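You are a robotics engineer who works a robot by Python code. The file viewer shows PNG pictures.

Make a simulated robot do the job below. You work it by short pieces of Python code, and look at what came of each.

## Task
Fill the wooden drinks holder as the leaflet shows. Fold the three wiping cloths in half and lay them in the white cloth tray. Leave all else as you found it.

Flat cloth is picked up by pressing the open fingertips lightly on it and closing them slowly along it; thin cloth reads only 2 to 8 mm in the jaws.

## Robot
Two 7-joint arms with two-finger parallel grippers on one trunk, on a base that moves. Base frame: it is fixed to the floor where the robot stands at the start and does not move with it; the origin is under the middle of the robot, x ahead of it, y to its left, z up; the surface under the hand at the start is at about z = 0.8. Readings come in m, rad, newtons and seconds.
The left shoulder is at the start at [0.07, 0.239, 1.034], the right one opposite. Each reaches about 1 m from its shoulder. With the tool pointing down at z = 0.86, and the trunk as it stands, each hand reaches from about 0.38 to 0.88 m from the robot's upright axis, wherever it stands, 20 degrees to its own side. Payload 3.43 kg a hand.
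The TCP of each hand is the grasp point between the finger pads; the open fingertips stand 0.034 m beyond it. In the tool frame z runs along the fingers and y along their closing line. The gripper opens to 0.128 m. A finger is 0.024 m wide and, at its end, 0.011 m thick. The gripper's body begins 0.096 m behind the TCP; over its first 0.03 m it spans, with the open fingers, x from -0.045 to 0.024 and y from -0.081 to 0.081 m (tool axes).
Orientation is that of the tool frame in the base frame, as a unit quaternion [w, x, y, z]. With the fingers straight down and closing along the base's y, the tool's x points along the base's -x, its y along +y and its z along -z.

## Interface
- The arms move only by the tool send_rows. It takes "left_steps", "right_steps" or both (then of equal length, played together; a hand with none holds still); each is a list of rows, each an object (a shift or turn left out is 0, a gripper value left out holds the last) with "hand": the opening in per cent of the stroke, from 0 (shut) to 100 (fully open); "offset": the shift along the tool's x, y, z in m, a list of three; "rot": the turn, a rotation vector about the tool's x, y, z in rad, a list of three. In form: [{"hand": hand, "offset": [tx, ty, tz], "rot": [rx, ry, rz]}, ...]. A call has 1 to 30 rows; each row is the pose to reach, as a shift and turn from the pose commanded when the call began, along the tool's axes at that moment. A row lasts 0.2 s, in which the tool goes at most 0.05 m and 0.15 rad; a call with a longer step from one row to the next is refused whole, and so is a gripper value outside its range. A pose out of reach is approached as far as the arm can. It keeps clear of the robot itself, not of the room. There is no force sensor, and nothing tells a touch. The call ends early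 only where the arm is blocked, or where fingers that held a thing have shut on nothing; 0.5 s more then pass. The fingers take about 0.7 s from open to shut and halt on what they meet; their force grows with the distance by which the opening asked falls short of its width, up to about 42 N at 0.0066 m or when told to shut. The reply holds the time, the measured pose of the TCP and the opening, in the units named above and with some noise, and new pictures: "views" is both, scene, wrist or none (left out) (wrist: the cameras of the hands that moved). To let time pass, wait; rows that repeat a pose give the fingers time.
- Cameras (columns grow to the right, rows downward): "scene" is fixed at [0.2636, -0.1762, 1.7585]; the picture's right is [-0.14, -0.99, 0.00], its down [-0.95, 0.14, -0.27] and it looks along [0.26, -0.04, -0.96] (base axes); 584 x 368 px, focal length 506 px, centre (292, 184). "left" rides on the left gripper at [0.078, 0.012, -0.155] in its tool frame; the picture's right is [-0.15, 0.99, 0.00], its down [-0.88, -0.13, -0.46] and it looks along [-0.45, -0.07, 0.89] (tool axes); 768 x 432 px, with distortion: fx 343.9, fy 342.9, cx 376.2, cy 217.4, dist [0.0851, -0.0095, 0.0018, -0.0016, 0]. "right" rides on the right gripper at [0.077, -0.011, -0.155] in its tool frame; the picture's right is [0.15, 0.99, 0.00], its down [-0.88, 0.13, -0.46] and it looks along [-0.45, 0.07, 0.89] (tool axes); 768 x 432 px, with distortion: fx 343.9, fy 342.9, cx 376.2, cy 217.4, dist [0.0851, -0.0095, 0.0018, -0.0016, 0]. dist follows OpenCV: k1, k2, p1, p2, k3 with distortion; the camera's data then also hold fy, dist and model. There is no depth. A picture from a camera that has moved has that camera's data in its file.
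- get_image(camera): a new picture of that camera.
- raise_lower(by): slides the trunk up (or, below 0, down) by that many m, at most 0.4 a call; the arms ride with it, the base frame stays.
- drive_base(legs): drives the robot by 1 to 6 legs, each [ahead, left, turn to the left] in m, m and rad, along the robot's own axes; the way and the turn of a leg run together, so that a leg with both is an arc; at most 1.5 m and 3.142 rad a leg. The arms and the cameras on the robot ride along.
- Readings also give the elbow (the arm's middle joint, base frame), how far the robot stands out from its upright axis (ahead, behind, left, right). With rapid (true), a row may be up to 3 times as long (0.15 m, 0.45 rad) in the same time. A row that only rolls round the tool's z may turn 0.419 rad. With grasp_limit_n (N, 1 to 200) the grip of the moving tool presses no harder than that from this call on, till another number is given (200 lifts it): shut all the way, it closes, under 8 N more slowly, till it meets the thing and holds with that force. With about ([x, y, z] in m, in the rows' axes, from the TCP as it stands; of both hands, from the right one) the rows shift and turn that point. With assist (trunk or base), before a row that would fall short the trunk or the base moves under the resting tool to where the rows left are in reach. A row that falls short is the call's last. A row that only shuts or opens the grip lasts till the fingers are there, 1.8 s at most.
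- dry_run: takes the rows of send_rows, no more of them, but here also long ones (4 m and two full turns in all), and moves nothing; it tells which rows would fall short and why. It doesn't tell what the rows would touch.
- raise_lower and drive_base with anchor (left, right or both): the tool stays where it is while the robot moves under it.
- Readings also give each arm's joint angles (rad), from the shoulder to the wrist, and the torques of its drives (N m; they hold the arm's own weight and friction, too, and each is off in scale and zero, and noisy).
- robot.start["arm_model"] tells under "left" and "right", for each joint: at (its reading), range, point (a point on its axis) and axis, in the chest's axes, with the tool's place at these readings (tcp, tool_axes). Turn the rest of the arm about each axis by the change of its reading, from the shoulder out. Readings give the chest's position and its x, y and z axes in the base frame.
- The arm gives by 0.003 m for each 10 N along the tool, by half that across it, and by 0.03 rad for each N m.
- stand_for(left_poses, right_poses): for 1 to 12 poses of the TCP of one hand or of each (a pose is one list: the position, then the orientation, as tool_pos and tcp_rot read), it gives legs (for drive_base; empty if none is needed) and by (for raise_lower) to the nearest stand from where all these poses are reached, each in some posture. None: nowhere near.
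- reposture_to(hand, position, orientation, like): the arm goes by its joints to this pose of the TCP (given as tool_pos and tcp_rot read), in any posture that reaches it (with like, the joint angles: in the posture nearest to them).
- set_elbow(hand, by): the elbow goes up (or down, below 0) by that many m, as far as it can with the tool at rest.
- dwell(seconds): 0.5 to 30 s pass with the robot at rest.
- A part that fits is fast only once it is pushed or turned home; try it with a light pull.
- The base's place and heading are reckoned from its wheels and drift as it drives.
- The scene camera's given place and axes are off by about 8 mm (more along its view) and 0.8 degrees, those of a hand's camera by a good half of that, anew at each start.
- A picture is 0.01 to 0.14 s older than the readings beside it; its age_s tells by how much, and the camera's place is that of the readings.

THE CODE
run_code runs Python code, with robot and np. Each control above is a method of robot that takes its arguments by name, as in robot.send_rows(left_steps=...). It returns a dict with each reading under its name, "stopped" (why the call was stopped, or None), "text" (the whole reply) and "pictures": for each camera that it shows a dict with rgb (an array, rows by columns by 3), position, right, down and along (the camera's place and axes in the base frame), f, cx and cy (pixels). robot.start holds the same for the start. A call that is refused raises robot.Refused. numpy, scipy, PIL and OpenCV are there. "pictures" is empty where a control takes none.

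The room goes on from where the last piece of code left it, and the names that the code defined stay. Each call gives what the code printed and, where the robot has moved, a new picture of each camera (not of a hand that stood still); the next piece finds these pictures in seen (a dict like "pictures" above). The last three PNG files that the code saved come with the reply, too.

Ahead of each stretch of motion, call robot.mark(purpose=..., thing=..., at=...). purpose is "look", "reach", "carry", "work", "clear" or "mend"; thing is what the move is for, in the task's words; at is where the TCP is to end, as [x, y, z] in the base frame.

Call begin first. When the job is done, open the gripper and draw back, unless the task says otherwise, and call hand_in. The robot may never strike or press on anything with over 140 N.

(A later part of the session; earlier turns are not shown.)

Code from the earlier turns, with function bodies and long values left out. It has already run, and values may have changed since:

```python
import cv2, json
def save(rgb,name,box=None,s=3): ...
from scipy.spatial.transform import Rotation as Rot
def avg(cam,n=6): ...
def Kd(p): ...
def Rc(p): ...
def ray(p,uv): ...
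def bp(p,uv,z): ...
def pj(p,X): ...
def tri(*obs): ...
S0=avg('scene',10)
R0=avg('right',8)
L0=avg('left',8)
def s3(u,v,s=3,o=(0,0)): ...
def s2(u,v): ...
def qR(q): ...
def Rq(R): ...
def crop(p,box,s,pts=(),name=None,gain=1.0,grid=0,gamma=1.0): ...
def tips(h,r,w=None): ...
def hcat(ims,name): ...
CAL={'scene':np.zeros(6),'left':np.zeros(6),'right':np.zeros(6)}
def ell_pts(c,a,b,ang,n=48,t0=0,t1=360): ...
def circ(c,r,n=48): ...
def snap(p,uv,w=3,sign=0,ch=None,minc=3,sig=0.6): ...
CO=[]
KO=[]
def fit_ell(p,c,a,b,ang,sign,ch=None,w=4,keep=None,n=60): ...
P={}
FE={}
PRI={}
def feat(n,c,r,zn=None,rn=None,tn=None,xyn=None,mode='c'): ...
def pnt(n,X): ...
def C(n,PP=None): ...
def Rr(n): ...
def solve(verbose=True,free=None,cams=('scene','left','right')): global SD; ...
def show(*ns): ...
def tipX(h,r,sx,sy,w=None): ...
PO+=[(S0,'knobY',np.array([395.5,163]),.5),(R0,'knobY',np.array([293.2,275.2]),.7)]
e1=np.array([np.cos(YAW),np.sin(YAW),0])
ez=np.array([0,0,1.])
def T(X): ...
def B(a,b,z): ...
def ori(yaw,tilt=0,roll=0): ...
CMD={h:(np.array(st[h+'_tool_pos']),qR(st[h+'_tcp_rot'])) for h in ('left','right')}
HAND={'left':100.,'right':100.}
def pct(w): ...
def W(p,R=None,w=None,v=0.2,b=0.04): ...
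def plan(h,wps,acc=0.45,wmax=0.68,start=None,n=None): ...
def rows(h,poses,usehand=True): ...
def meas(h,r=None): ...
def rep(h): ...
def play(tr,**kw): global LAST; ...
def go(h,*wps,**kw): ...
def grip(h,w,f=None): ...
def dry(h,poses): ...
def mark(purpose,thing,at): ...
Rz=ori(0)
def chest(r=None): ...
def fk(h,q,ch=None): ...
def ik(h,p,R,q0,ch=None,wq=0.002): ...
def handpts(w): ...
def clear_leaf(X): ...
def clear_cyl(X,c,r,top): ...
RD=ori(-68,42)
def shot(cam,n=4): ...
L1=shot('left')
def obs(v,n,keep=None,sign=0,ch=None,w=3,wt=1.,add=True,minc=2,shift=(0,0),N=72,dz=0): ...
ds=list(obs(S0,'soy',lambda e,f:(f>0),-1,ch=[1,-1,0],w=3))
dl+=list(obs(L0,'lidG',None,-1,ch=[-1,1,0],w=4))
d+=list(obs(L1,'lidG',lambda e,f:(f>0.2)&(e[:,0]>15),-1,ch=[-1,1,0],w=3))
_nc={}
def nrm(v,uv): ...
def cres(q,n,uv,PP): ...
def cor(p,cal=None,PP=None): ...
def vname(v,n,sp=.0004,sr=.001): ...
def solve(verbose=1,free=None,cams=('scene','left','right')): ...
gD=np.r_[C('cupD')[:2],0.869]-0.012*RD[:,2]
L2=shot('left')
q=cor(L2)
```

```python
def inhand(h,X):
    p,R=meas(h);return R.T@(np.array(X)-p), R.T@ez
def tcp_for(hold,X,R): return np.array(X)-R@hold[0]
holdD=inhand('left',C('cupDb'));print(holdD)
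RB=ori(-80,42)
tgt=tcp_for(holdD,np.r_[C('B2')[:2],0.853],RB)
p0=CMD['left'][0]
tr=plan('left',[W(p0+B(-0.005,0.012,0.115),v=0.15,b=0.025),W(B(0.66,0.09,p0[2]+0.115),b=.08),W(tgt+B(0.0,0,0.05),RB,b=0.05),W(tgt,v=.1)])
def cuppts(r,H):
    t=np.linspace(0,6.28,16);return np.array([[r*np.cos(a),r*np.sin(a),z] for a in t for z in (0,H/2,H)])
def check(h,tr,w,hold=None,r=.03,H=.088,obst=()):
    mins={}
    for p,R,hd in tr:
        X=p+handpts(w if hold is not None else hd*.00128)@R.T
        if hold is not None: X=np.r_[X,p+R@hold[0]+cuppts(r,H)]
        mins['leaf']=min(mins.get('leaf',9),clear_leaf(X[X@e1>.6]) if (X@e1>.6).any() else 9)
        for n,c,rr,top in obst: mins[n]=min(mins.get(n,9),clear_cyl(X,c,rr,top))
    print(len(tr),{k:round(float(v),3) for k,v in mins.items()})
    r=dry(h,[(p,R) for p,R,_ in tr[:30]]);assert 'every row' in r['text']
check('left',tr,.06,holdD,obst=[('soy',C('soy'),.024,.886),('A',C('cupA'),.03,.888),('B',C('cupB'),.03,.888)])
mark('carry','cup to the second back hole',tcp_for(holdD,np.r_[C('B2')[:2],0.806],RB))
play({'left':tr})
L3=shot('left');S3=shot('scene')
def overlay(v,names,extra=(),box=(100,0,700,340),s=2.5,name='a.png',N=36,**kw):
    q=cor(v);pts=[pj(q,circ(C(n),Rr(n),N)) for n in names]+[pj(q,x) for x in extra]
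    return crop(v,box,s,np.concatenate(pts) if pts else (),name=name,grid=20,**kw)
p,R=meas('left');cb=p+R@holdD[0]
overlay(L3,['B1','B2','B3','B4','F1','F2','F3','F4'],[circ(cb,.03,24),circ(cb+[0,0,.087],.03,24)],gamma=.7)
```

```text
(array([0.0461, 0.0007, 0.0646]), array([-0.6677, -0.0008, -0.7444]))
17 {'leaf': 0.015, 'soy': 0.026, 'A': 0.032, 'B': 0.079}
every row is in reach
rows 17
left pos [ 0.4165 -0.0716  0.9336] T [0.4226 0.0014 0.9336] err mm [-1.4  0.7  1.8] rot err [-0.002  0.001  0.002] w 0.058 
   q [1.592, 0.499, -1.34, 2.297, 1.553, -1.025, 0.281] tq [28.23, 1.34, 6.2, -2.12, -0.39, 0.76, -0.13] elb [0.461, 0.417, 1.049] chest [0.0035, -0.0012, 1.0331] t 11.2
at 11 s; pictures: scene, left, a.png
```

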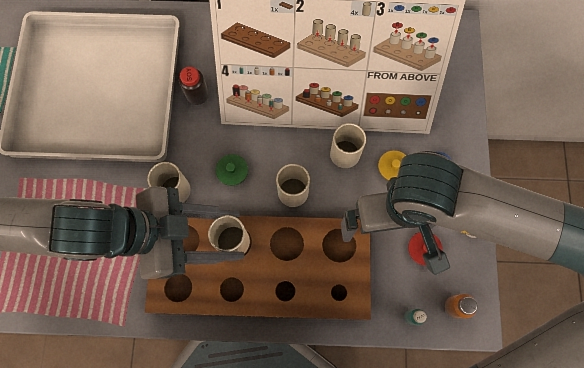

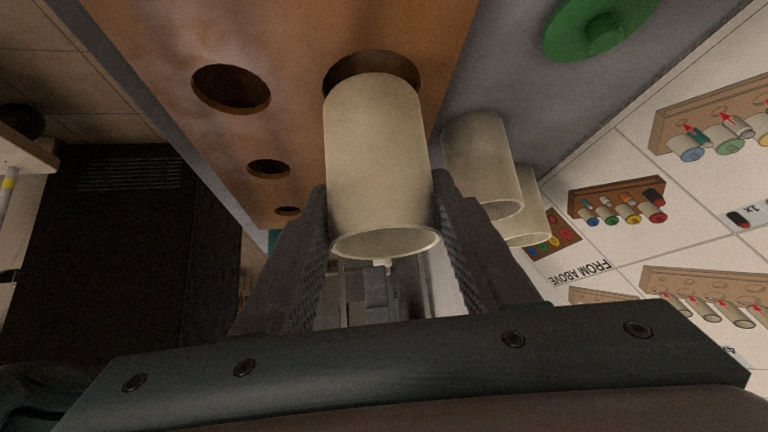

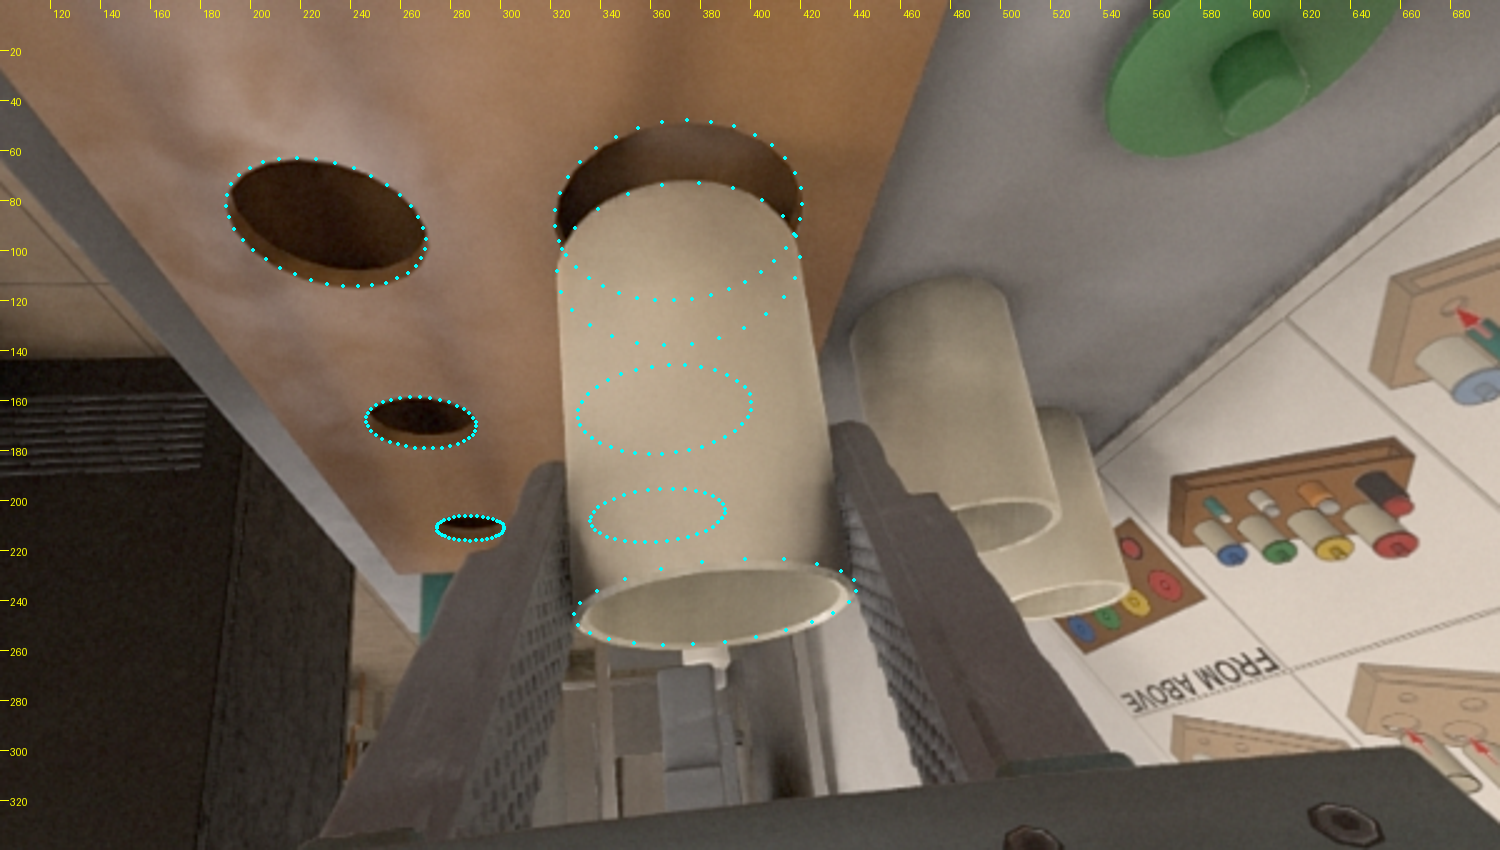

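```python
vname(L3,'L3');d=[]
d+=list(obs(L3,'B2',lambda e,f:(f<-0.1)&(e[:,1]<88),1,w=2.5))
for n in('F2','F3','F4'): d+=list(obs(L3,n,lambda e,f:f<-0.1,1,w=2.5))
d+=list(obs(L3,'lidG',lambda e,f:e[:,1]>3,-1,ch=[-1,1,0],w=3))
d+=list(obs(L3,'cupB',lambda e,f:(f>0)&(e[:,0]>497),-1,w=2))
P['h1.x'],P['h1.y']=cb[:2]
feat('h1b',cb,.03,rn='cupb.r',xyn='h1');feat('h1t',cb+[0,0,.087],.03,rn='cup.r',xyn='h1')
d+=list(obs(L3,'h1b',lambda e,f:f<-0.3,-1,w=3))
d+=list(obs(L3,'h1t',lambda e,f:(f>0.2)&((e[:,0]<370)|(e[:,0]>396)),-1,w=3))
ds=list(obs(S3,'h1t',lambda e,f:(f>-0.6),-1,w=2))
solve();show('B1','B2','B3','B4','h1b','h1t','cupA','cupAb');print(cb)
hcat([crop(L3,(170,0,670,280),2.5,d),crop(S3,(195,200,265,270),8,ds)],'a.png')
```

```text
[('vR0', 'B4', 0.98), ('vR0', 'F4', 0.56), ('vL1', 'cupB', 0.48), ('vL0', 'lidG', 0.52), ('vL1', 'leafc', 1.21), ('vL0', 'K', 0.68), ('vL0', 'K', 0.95), ('vL0', 'K', 0.48), ('scene', 'K', 0.69)]
{'scene': array([-0.0019,  0.0021, -0.    ,  0.0029,  0.0081, -0.0021]), 'left': array([-0.0038, -0.0033, -0.0057,  0.0027, -0.0026,  0.0028]), 'right': array([-0.0004, -0.0017, -0.0011,  0.0033, -0.0036, -0.0009])}
B1 [0.4354 0.0132 0.8382 0.0312] sd mm [0.5 0.5 0.5 0.1]
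B2 [ 0.4186 -0.0814  0.8382  0.0312] sd mm [0.3 0.3 0.5 0.1]
B3 [ 0.402  -0.1761  0.8382  0.0312] sd mm [0.3 0.3 0.5 0.1]
B4 [ 0.3858 -0.2705  0.8382  0.0312] sd mm [0.4 0.3 0.5 0.1]
h1b [ 0.4169 -0.0811  0.8527  0.0296] sd mm [0.3 0.5 0.7 0.2]
h1t [ 0.4169 -0.0811  0.9424  0.03  ] sd mm [0.3 0.5 0.5 0.1]
cupA [0.5431 0.0256 0.8885 0.03  ] sd mm [0.4 0.4 0.5 0.1]
cupAb [0.5431 0.0256 0.8007 0.0296] sd mm [0.4 0.4 0.8 0.2]
[ 0.4172 -0.0807  0.8548]
at 11 s; pictures: a.png
```

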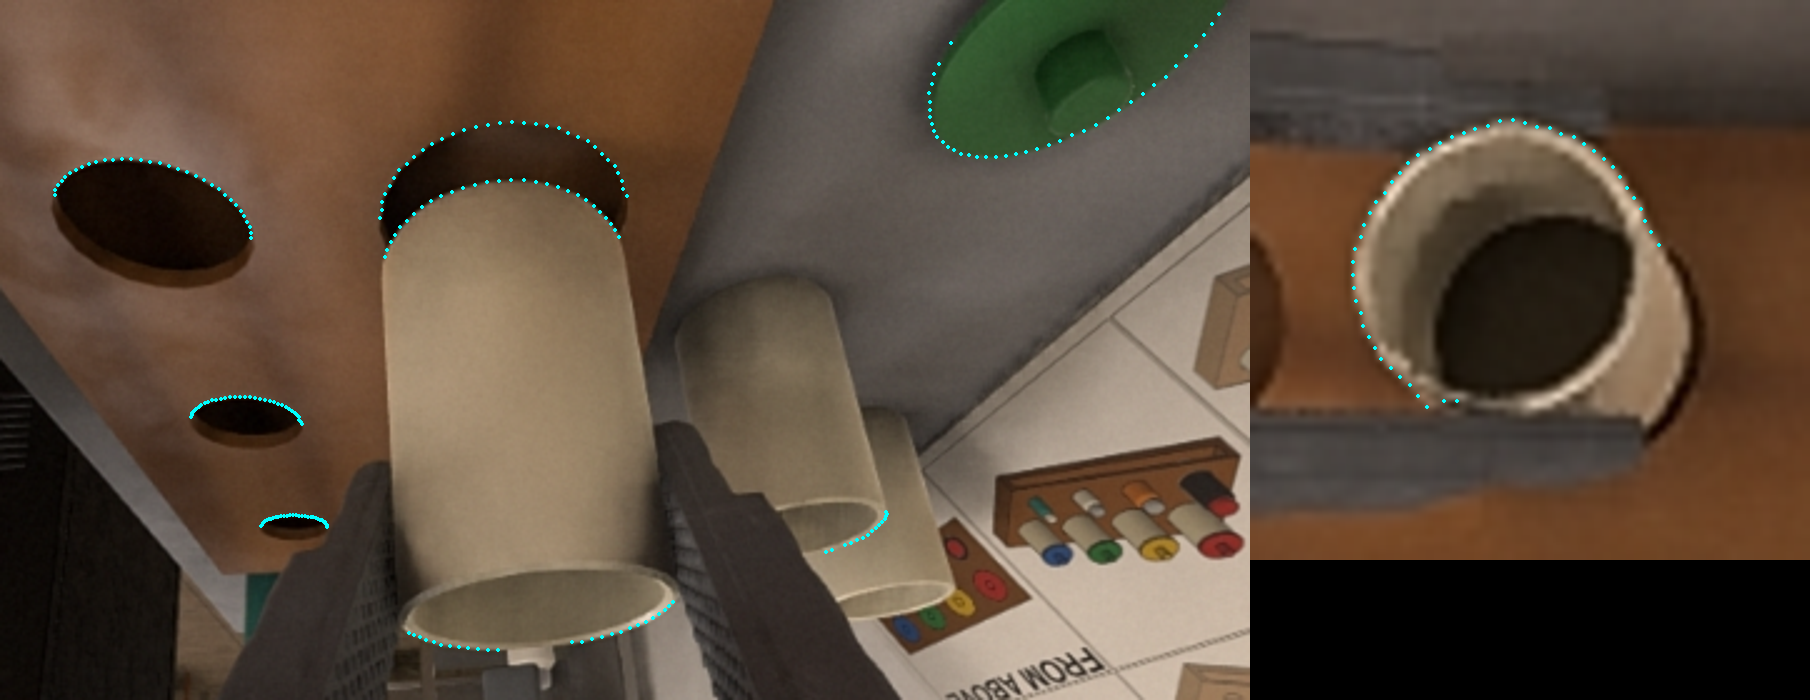

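```python
def lower_in(h,dxy,zb,zend,first=0.006,v=0.05):
    p0=CMD[h][0];dd=np.r_[dxy[:2],0]
    return go(h,W(p0+dd-[0,0,first],v=0.03,b=0.002),W(p0+dd+[0,0,zend-zb],v=v))
z_before=meas('left')[0][2]
lower_in('left',C('B2')-C('h1b'),0.8535,0.806)
print('bottom now',0.8535+meas('left')[0][2]-z_before)
L4=shot('left');p,R=meas('left');cb=p+R@holdD[0]
overlay(L4,['B2','F2','F3','F4'],[circ(cb+[0,0,.0876],.03,24)],gamma=.7)
```

```text
rows 6
left pos [ 0.4185 -0.0718  0.8936] T [0.4246 0.0016 0.8936] err mm [-1.1  0.8  9.3] rot err [-0.004  0.002 -0.   ] w 0.058 
   q [1.515, 0.506, -1.389, 2.306, 1.454, -1.002, 0.271] tq [19.44, 1.77, -0.37, -1.24, 0.19, -1.85, -0.3] elb [0.46, 0.419, 1.018] chest [0.0022, -0.0011, 1.0335] t 12.9
bottom now 0.8135000000000001
at 13 s; pictures: scene, left, a.png
```

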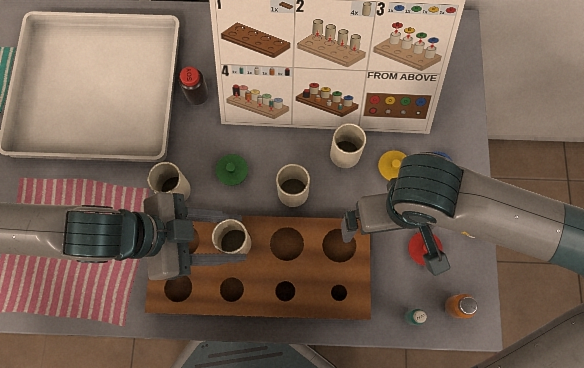

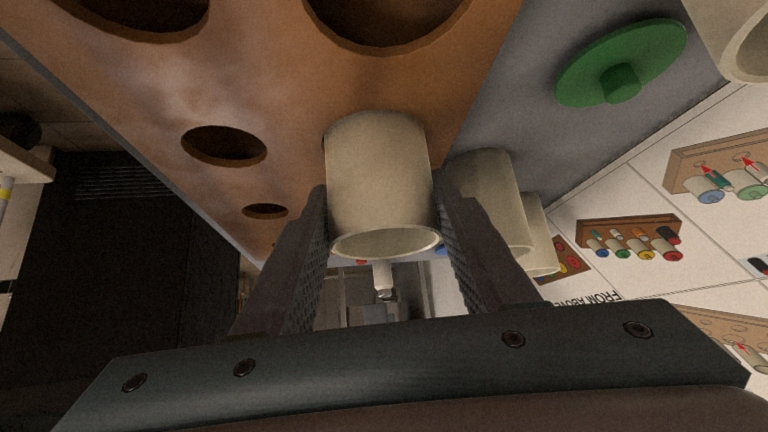

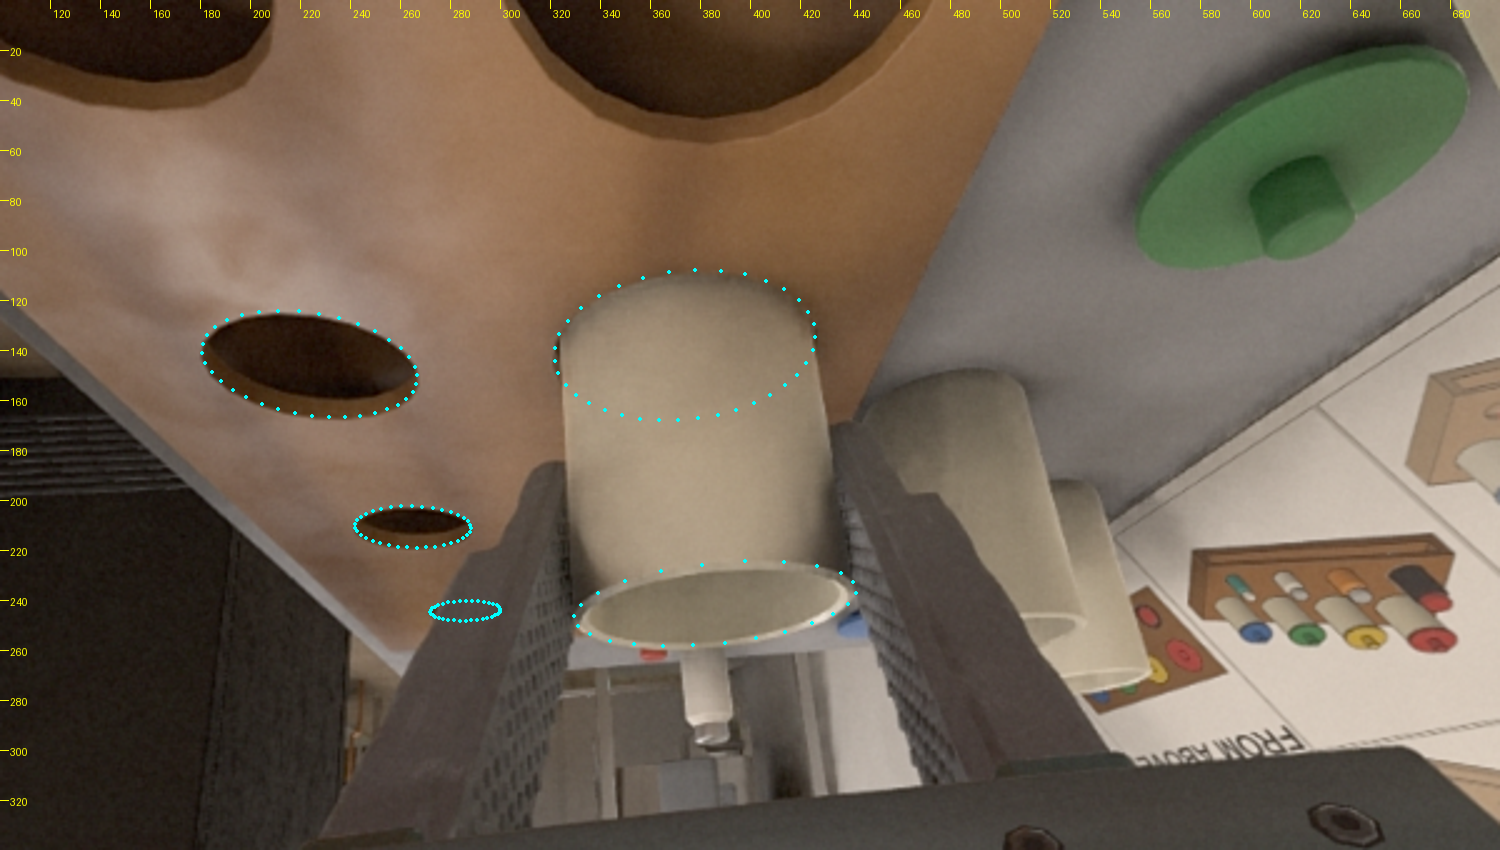

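```python
FLOOR=0.8138
def release(h,w,up=0.0):
    p,R=CMD[h];return play({h:[(p+[0,0,up],R,HAND[h]),(p+[0,0,up],R,pct(w))]}) if up else grip(h,w)
mark('clear','cup in the second back hole',CMD['left'][0]-0.07*RB[:,2])
p0=CMD['left'][0]+[0,0,.006]
play({'left':[(p0,RB,pct(.066)),(p0,RB,pct(.084)),(p0,RB,pct(.084))]})
gA=np.r_[C('cupA')[:2],0.869]-0.012*RB[:,2]+[.001,-.0007,-.0015]
tr=plan('left',[W(p0-0.06*RB[:,2]+[0,0,.02],b=0.03),W(gA-0.07*RB[:,2]+[0,0,.025],b=0.03),W(gA-0.04*RB[:,2],v=.15,b=.02),W(gA,v=.1)])
check('left',tr,.084,obst=[('B2',C('B2'),.03,.904),('A',C('cupA'),.03,.889)])
mark('reach','left cup',gA)
play({'left':tr})
L5=shot('left');S5=shot('scene')
overlay(L5,['cupA','cupAb','lidG','cupB'],gamma=.7)
overlay(S5,['B1','B3'],[circ(np.r_[C('B2')[:2],.9025],.03,24)],box=(140,140,320,280),s=7,name='b.png')
```

```text
rows 3
left pos [ 0.4186 -0.0715  0.8919] T [0.4247 0.0019 0.8919] err mm [-1.   1.1  1.6] rot err [-0.004  0.002 -0.   ] w 0.084 
   q [1.513, 0.506, -1.389, 2.309, 1.45, -1.002, 0.274] tq [27.93, 1.44, 6.1, -1.57, -0.33, 0.8, -0.07] elb [0.46, 0.419, 1.017] chest [0.0034, -0.0012, 1.033] t 13.8
11 {'leaf': 0.196, 'B2': 0.011, 'A': 0.011}
every row is in reach
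rows 11
left pos [0.5428 0.0344 0.8778] T [0.5287 0.1277 0.8778] err mm [-1.3  1.5  1.4] rot err [-0.003  0.002  0.001] w 0.084 
   q [1.426, 0.724, -1.318, 2.009, 1.768, -1.054, -0.342] tq [28.64, 1.3, 6.68, -0.21, 0.01, 0.8, 0.06] elb [0.409, 0.5, 0.993] chest [0.0036, -0.0007, 1.0342] t 16.5
at 17 s; pictures: scene, left, a.png, b.png
```

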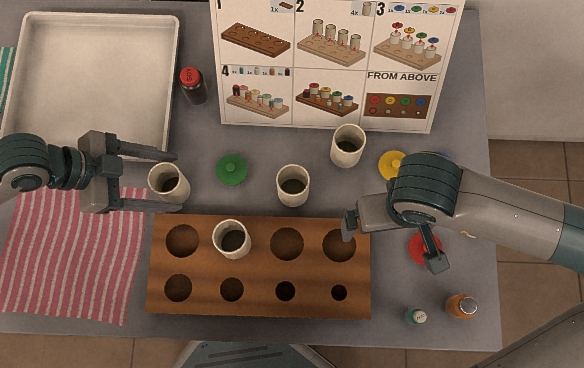

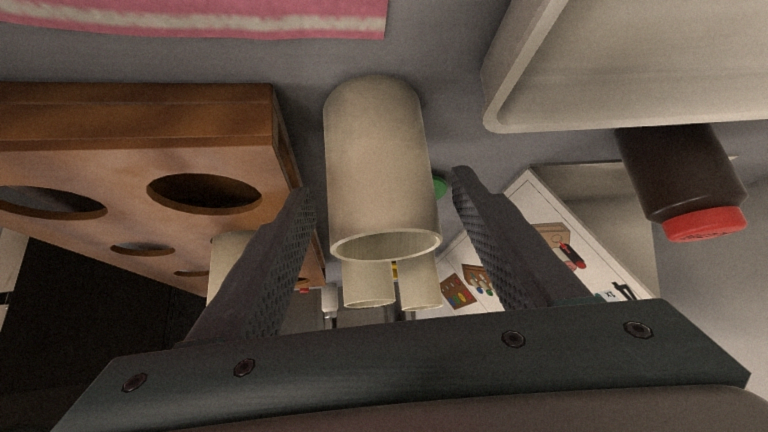

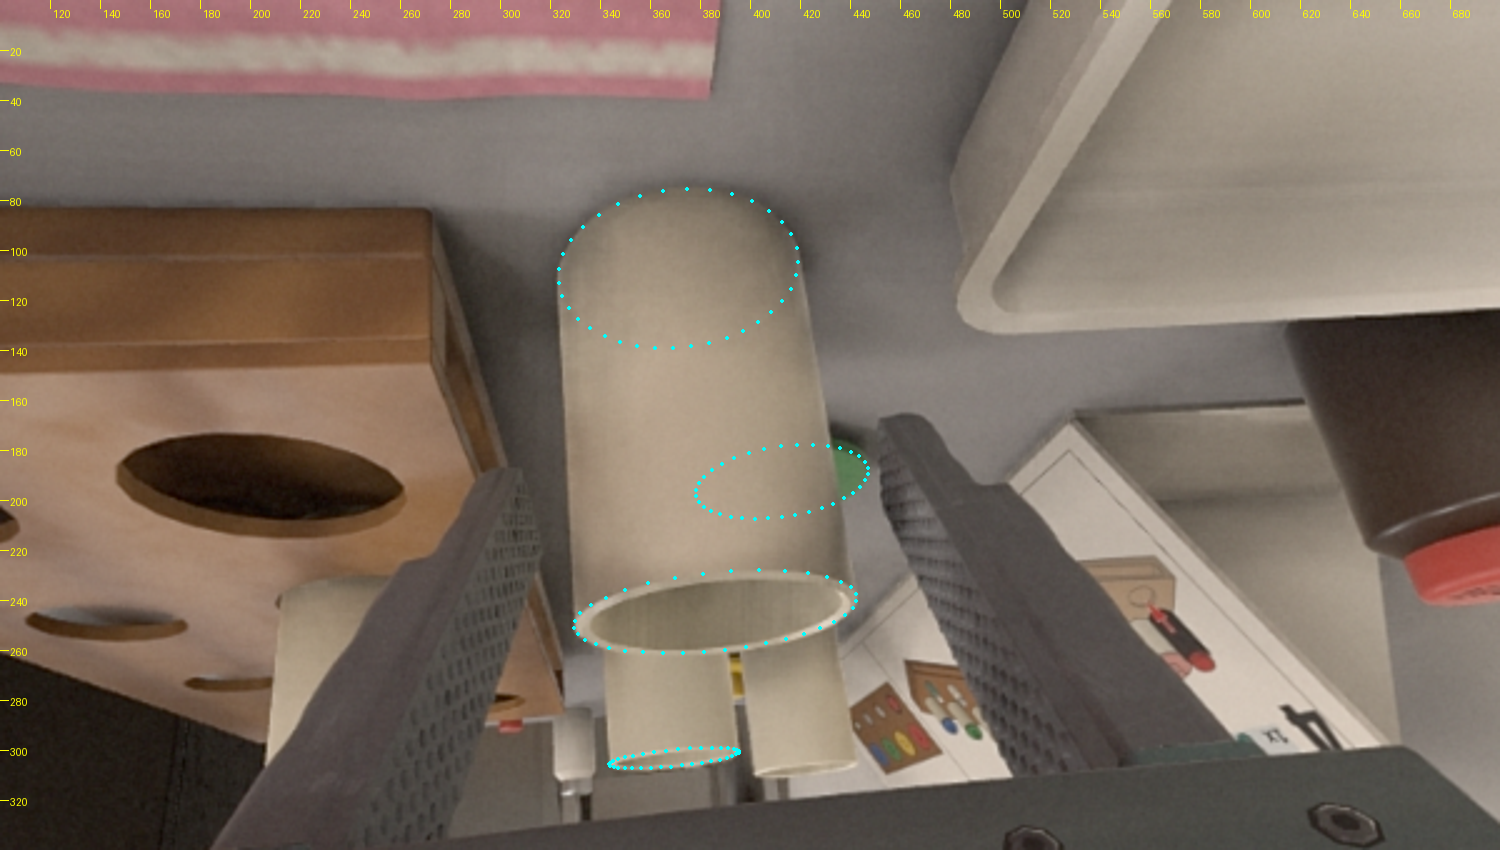

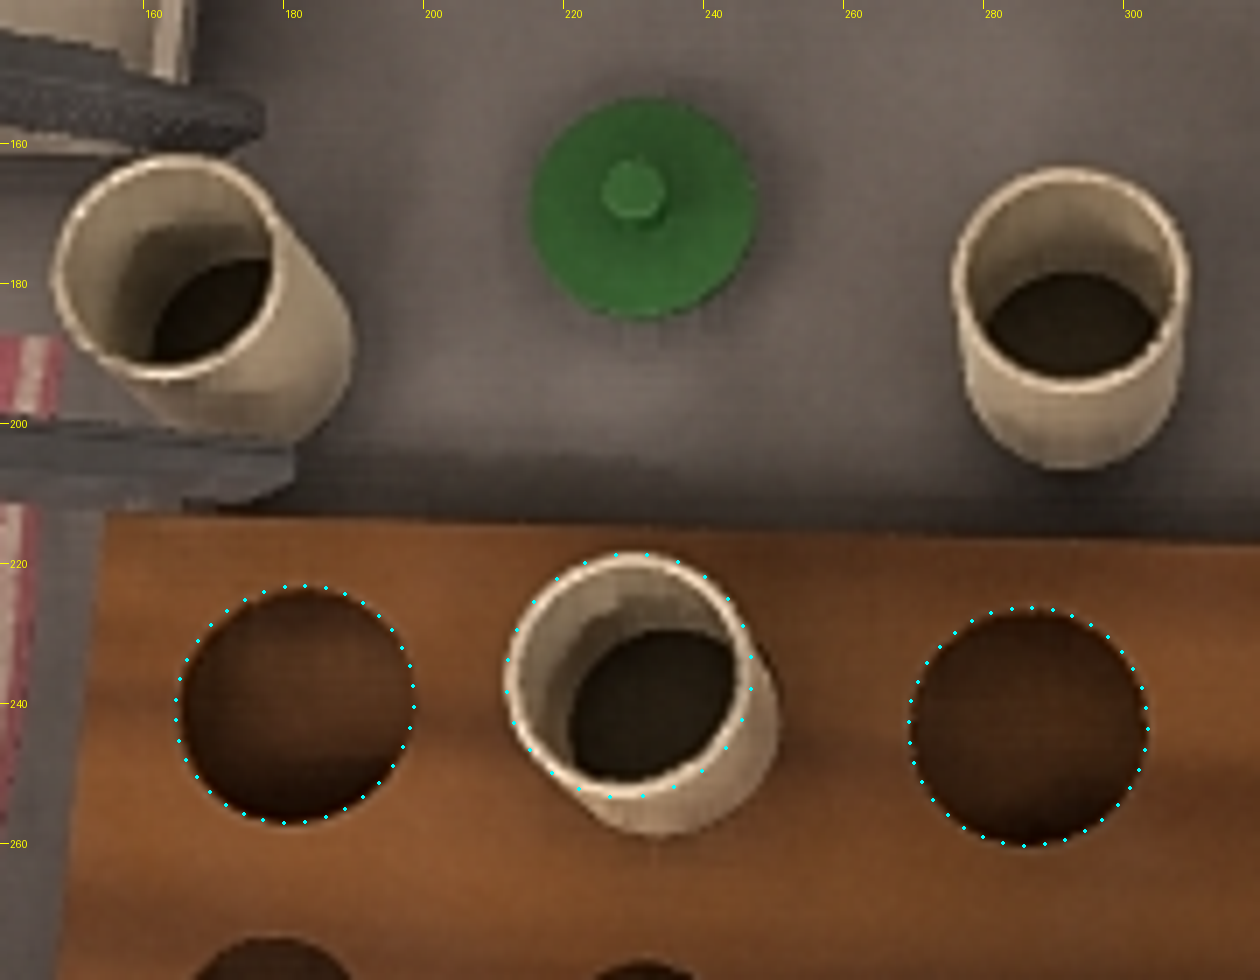

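```python
CMD['left']=(CMD['left'][0]+np.array([-.0011,.001,.0016]),CMD['left'][1])
vname(L5,'L5')
obs(L5,'cupAb',lambda e,f:f<-0.3,-1,ch=[1,0,-1],w=2.5,minc=.7,wt=.5);obs(L5,'cupA',lambda e,f:(f>0)&((e[:,0]<340)|(e[:,0]>436)),-1,w=2.5)
obs(L5,'B1',lambda e,f:f<-0.1,1,w=2.5)
solve();show('B1','cupA','cupAb')
mark('reach','left cup',CMD['left'][0])
grip('left',0,25)
holdA=inhand('left',np.r_[C('cupA')[:2],0.8003]);print(holdA)
tgt=tcp_for(holdA,np.r_[C('B1')[:2],0.850],RB)
p0=CMD['left'][0]
tr=plan('left',[W(p0+[0,0,0.068],v=0.15,b=0.03),W(tgt+[0,0,0.018],b=0.015),W(tgt,v=.08)])
check('left',tr,.06,holdA,obst=[('B2',C('B2'),.03,.904)])
print([round(float((p+R@holdA[0])[2]),3) for p,R,_ in tr],[round(float((p+R@holdA[0])@e1),3) for p,R,_ in tr])
mark('carry','cup to the first back hole',tcp_for(holdA,np.r_[C('B1')[:2],FLOOR],RB))
play({'left':tr})
L6=shot('left');S6=shot('scene')
p,R=meas('left');cb=p+R@holdA[0];print(cb,C('B1'))
overlay(L6,['B1','F1','F2'],[circ(cb,.0296,24),circ(cb+[0,0,.089],.03,24)],gamma=.7,box=(170,0,570,280),s=4)
```

```text
[('vR0', 'B4', 0.95), ('vR0', 'F4', 0.55), ('vL1', 'cupB', 0.49), ('vL0', 'lidG', 0.52), ('vL5', 'cupAb', 0.49), ('vL5', 'B1', 0.47), ('vL1', 'leafc', 1.19), ('vR0', 'K', 0.45), ('vL0', 'K', 0.64), ('vL0', 'K', 0.92), ('vL0', 'K', 0.49), ('scene', 'K', 0.7)]
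{'scene': array([-0.0021,  0.0023, -0.    ,  0.0028,  0.0079, -0.0022]), 'left': array([-0.0038, -0.0033, -0.0056,  0.0024, -0.0026,  0.0028]), 'right': array([-0.0005, -0.0014, -0.0013,  0.0022, -0.0038, -0.0013])}
B1 [0.4352 0.013  0.8383 0.0312] sd mm [0.4 0.4 0.5 0.1]
cupA [0.5432 0.0258 0.8884 0.0299] sd mm [0.4 0.4 0.5 0.1]
cupAb [0.5432 0.0258 0.8004 0.0296] sd mm [0.4 0.4 0.6 0.2]
rows 1
left pos [0.5427 0.034  0.8781] T [0.5287 0.1273 0.8781] err mm [-0.3  0.1  0.1] rot err [-0.004 -0.001  0.001] w 0.0582 
   q [1.426, 0.724, -1.318, 2.011, 1.766, -1.054, -0.342] tq [28.03, 2.48, 6.38, -0.6, 0.02, 0.39, -0.18] elb [0.409, 0.5, 0.993] chest [0.0035, -0.0008, 1.0342] t 18.4
(array([0.0462, 0.0004, 0.0632]), array([-0.6718,  0.0008, -0.7408]))
7 {'leaf': 0.203, 'B2': 0.036}
every row is in reach
[0.813, 0.839, 0.865, 0.868, 0.868, 0.86, 0.85] [0.531, 0.531, 0.518, 0.484, 0.449, 0.428, 0.426]
rows 7
left pos [0.4344 0.0212 0.9275] T [0.4242 0.0959 0.9275] err mm [-0.4  0.2 -0.3] rot err [-0.002 -0.003  0.   ] w 0.0582 
   q [1.546, 0.754, -1.3, 2.328, 1.714, -1.031, 0.021] tq [26.11, 1.32, 6.26, -1.72, -0.23, 0.88, -0.05] elb [0.404, 0.51, 1.034] chest [0.0035, -0.0007, 1.0328] t 20.3
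[0.435  0.0131 0.8497] [0.4352 0.013  0.8383]
at 20 s; pictures: scene, left, a.png
```

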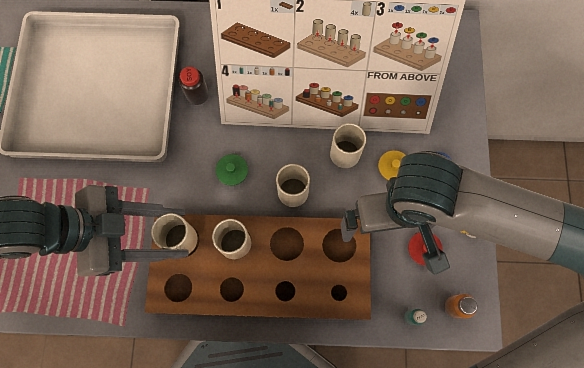

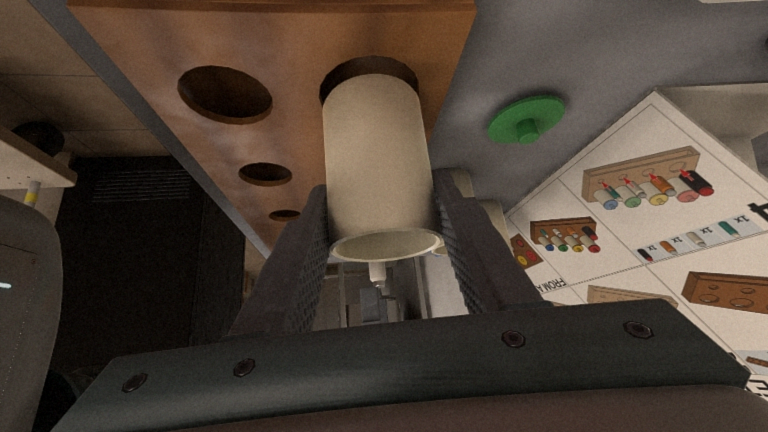

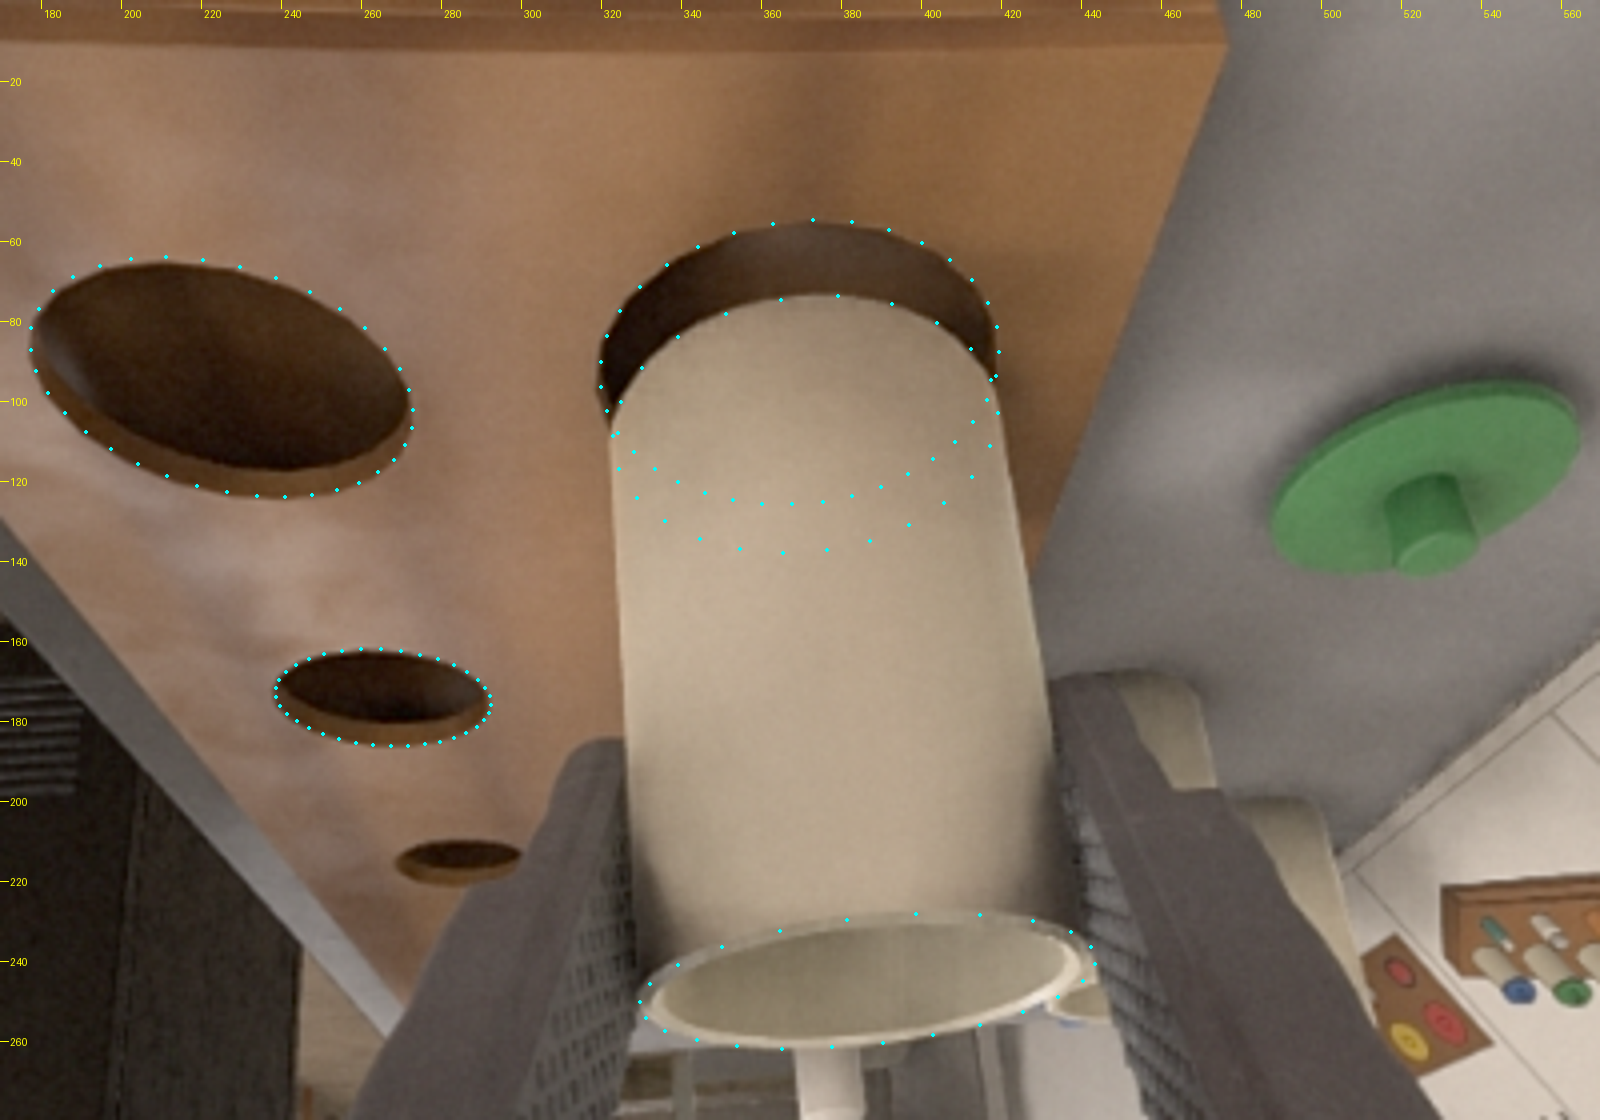

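```python
lower_in('left',B(-.0002,-.0005,0),cb[2],FLOOR-0.0015,first=.005)
p,R=meas('left');print(p+R@holdA[0])
```

```text
rows 5
left pos [0.4341 0.0202 0.8921] T [0.4241 0.0949 0.8921] err mm [-0.4 -0.3  1.7] rot err [-0.004 -0.001  0.001] w 0.0582 
   q [1.477, 0.759, -1.337, 2.344, 1.627, -1.004, 0.016] tq [23.18, 1.97, 3.86, -1.12, 0.07, -0.02, -0.2] elb [0.402, 0.511, 1.01] chest [0.0031, -0.0008, 1.033] t 21.8
[0.4346 0.012  0.8143]
at 22 s; pictures: scene, left
```

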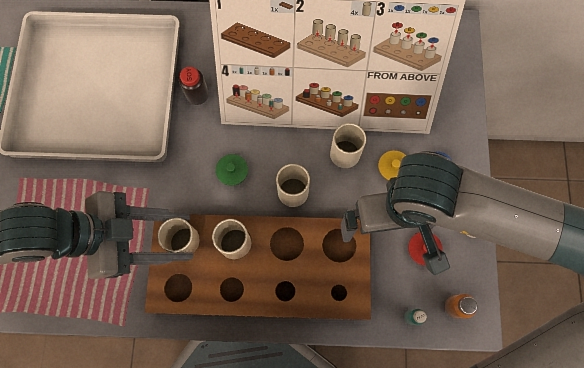

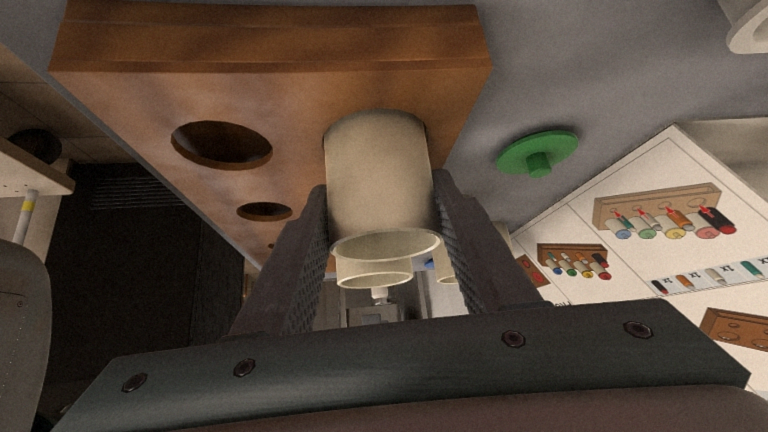

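```python
FLOOR=0.8142
RS=ori(-88,42)
gS=np.r_[C('soy')[:2],0.853]-0.012*RS[:,2];preS=gS-0.085*RS[:,2]+[0,0,.01]
mark('clear','cup in the first back hole',preS)
grip('left',0.080)
p0=CMD['left'][0]
tr=plan('left',[W(p0-0.06*RB[:,2]+[0,0,.025],b=0.03),W(preS+B(-.09,0,.025),b=.05),W(preS,RS,0.072)])
check('left',tr,.08,obst=[('B1',C('B1'),.03,.904),('soy',C('soy'),.024,.886)])
play({'left':tr})
L7=shot('left');S7=shot('scene')
gB=np.r_[C('cupB')[:2],0.875]
tr=plan('right',[W(gB+[0,0,.08],Rz,0.084)])
check('right',tr,.08,obst=[('B2',C('B2'),.03,.904),('B',C('cupB'),.03,.889),('C',C('cupC'),.03,.889)])
mark('reach','middle cup',gB)
play({'right':tr})
R1=shot('right');S8=shot('scene')
overlay(R1,['cupB','cupBb','cupC','cupCb','B3','B4','lidG'],gamma=.8,box=(100,0,700,340))
overlay(L7,['soy'],[circ(np.r_[C('soy')[:2],.8],.0237),circ(np.r_[C('soy')[:2],.866],.0237)],gamma=.7,box=(250,0,520,260),s=4,name='b.png')
```

```text
rows 1
left pos [0.4342 0.0208 0.89  ] T [0.4241 0.0955 0.89  ] err mm [-0.3  0.3 -0.4] rot err [-0.004  0.002 -0.   ] w 0.0804 
   q [1.473, 0.761, -1.337, 2.344, 1.625, -1.002, 0.012] tq [25.98, 1.94, 6.15, -1.07, -0.17, 0.72, 0.01] elb [0.401, 0.512, 1.0079] chest [0.0034, -0.0007, 1.0327] t 22.4
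12 {'leaf': 0.088, 'B1': 0.009, 'soy': 0.038}
every row is in reach
rows 12
left pos [0.7507 0.0275 0.935 ] T [0.7347 0.1568 0.935 ] err mm [ 0.1 -0.4 -0.1] rot err [-0.004  0.001 -0.001] w 0.0734 
   q [1.543, 0.337, -1.232, 0.995, 2.004, -1.454, -1.037] tq [38.27, 1.54, 5.23, 0.81, 0.53, 0.51, -0.04] elb [0.485, 0.352, 1.033] chest [0.0042, -0.0011, 1.0333] t 25.6
7 {'leaf': 9.0, 'B2': 0.078, 'B': 0.028, 'C': 0.061}
every row is in reach
rows 7
right pos [ 0.5057 -0.2017  0.956 ] T [ 0.5329 -0.1113  0.956 ] err mm [-0.4  0.9  1. ] rot err [-0.004  0.004 -0.001] w 0.0829 
   q [2.018, 0.763, -1.688, 2.042, -1.199, 1.602, -1.7] tq [16.56, -4.14, 9.19, -1.8, 0.14, 0.16, -0.13] elb [0.371, -0.512, 1.173] chest [0.0048, -0.0005, 1.0331] t 28.4
at 28 s; pictures: scene, right, left, a.png, b.png
```

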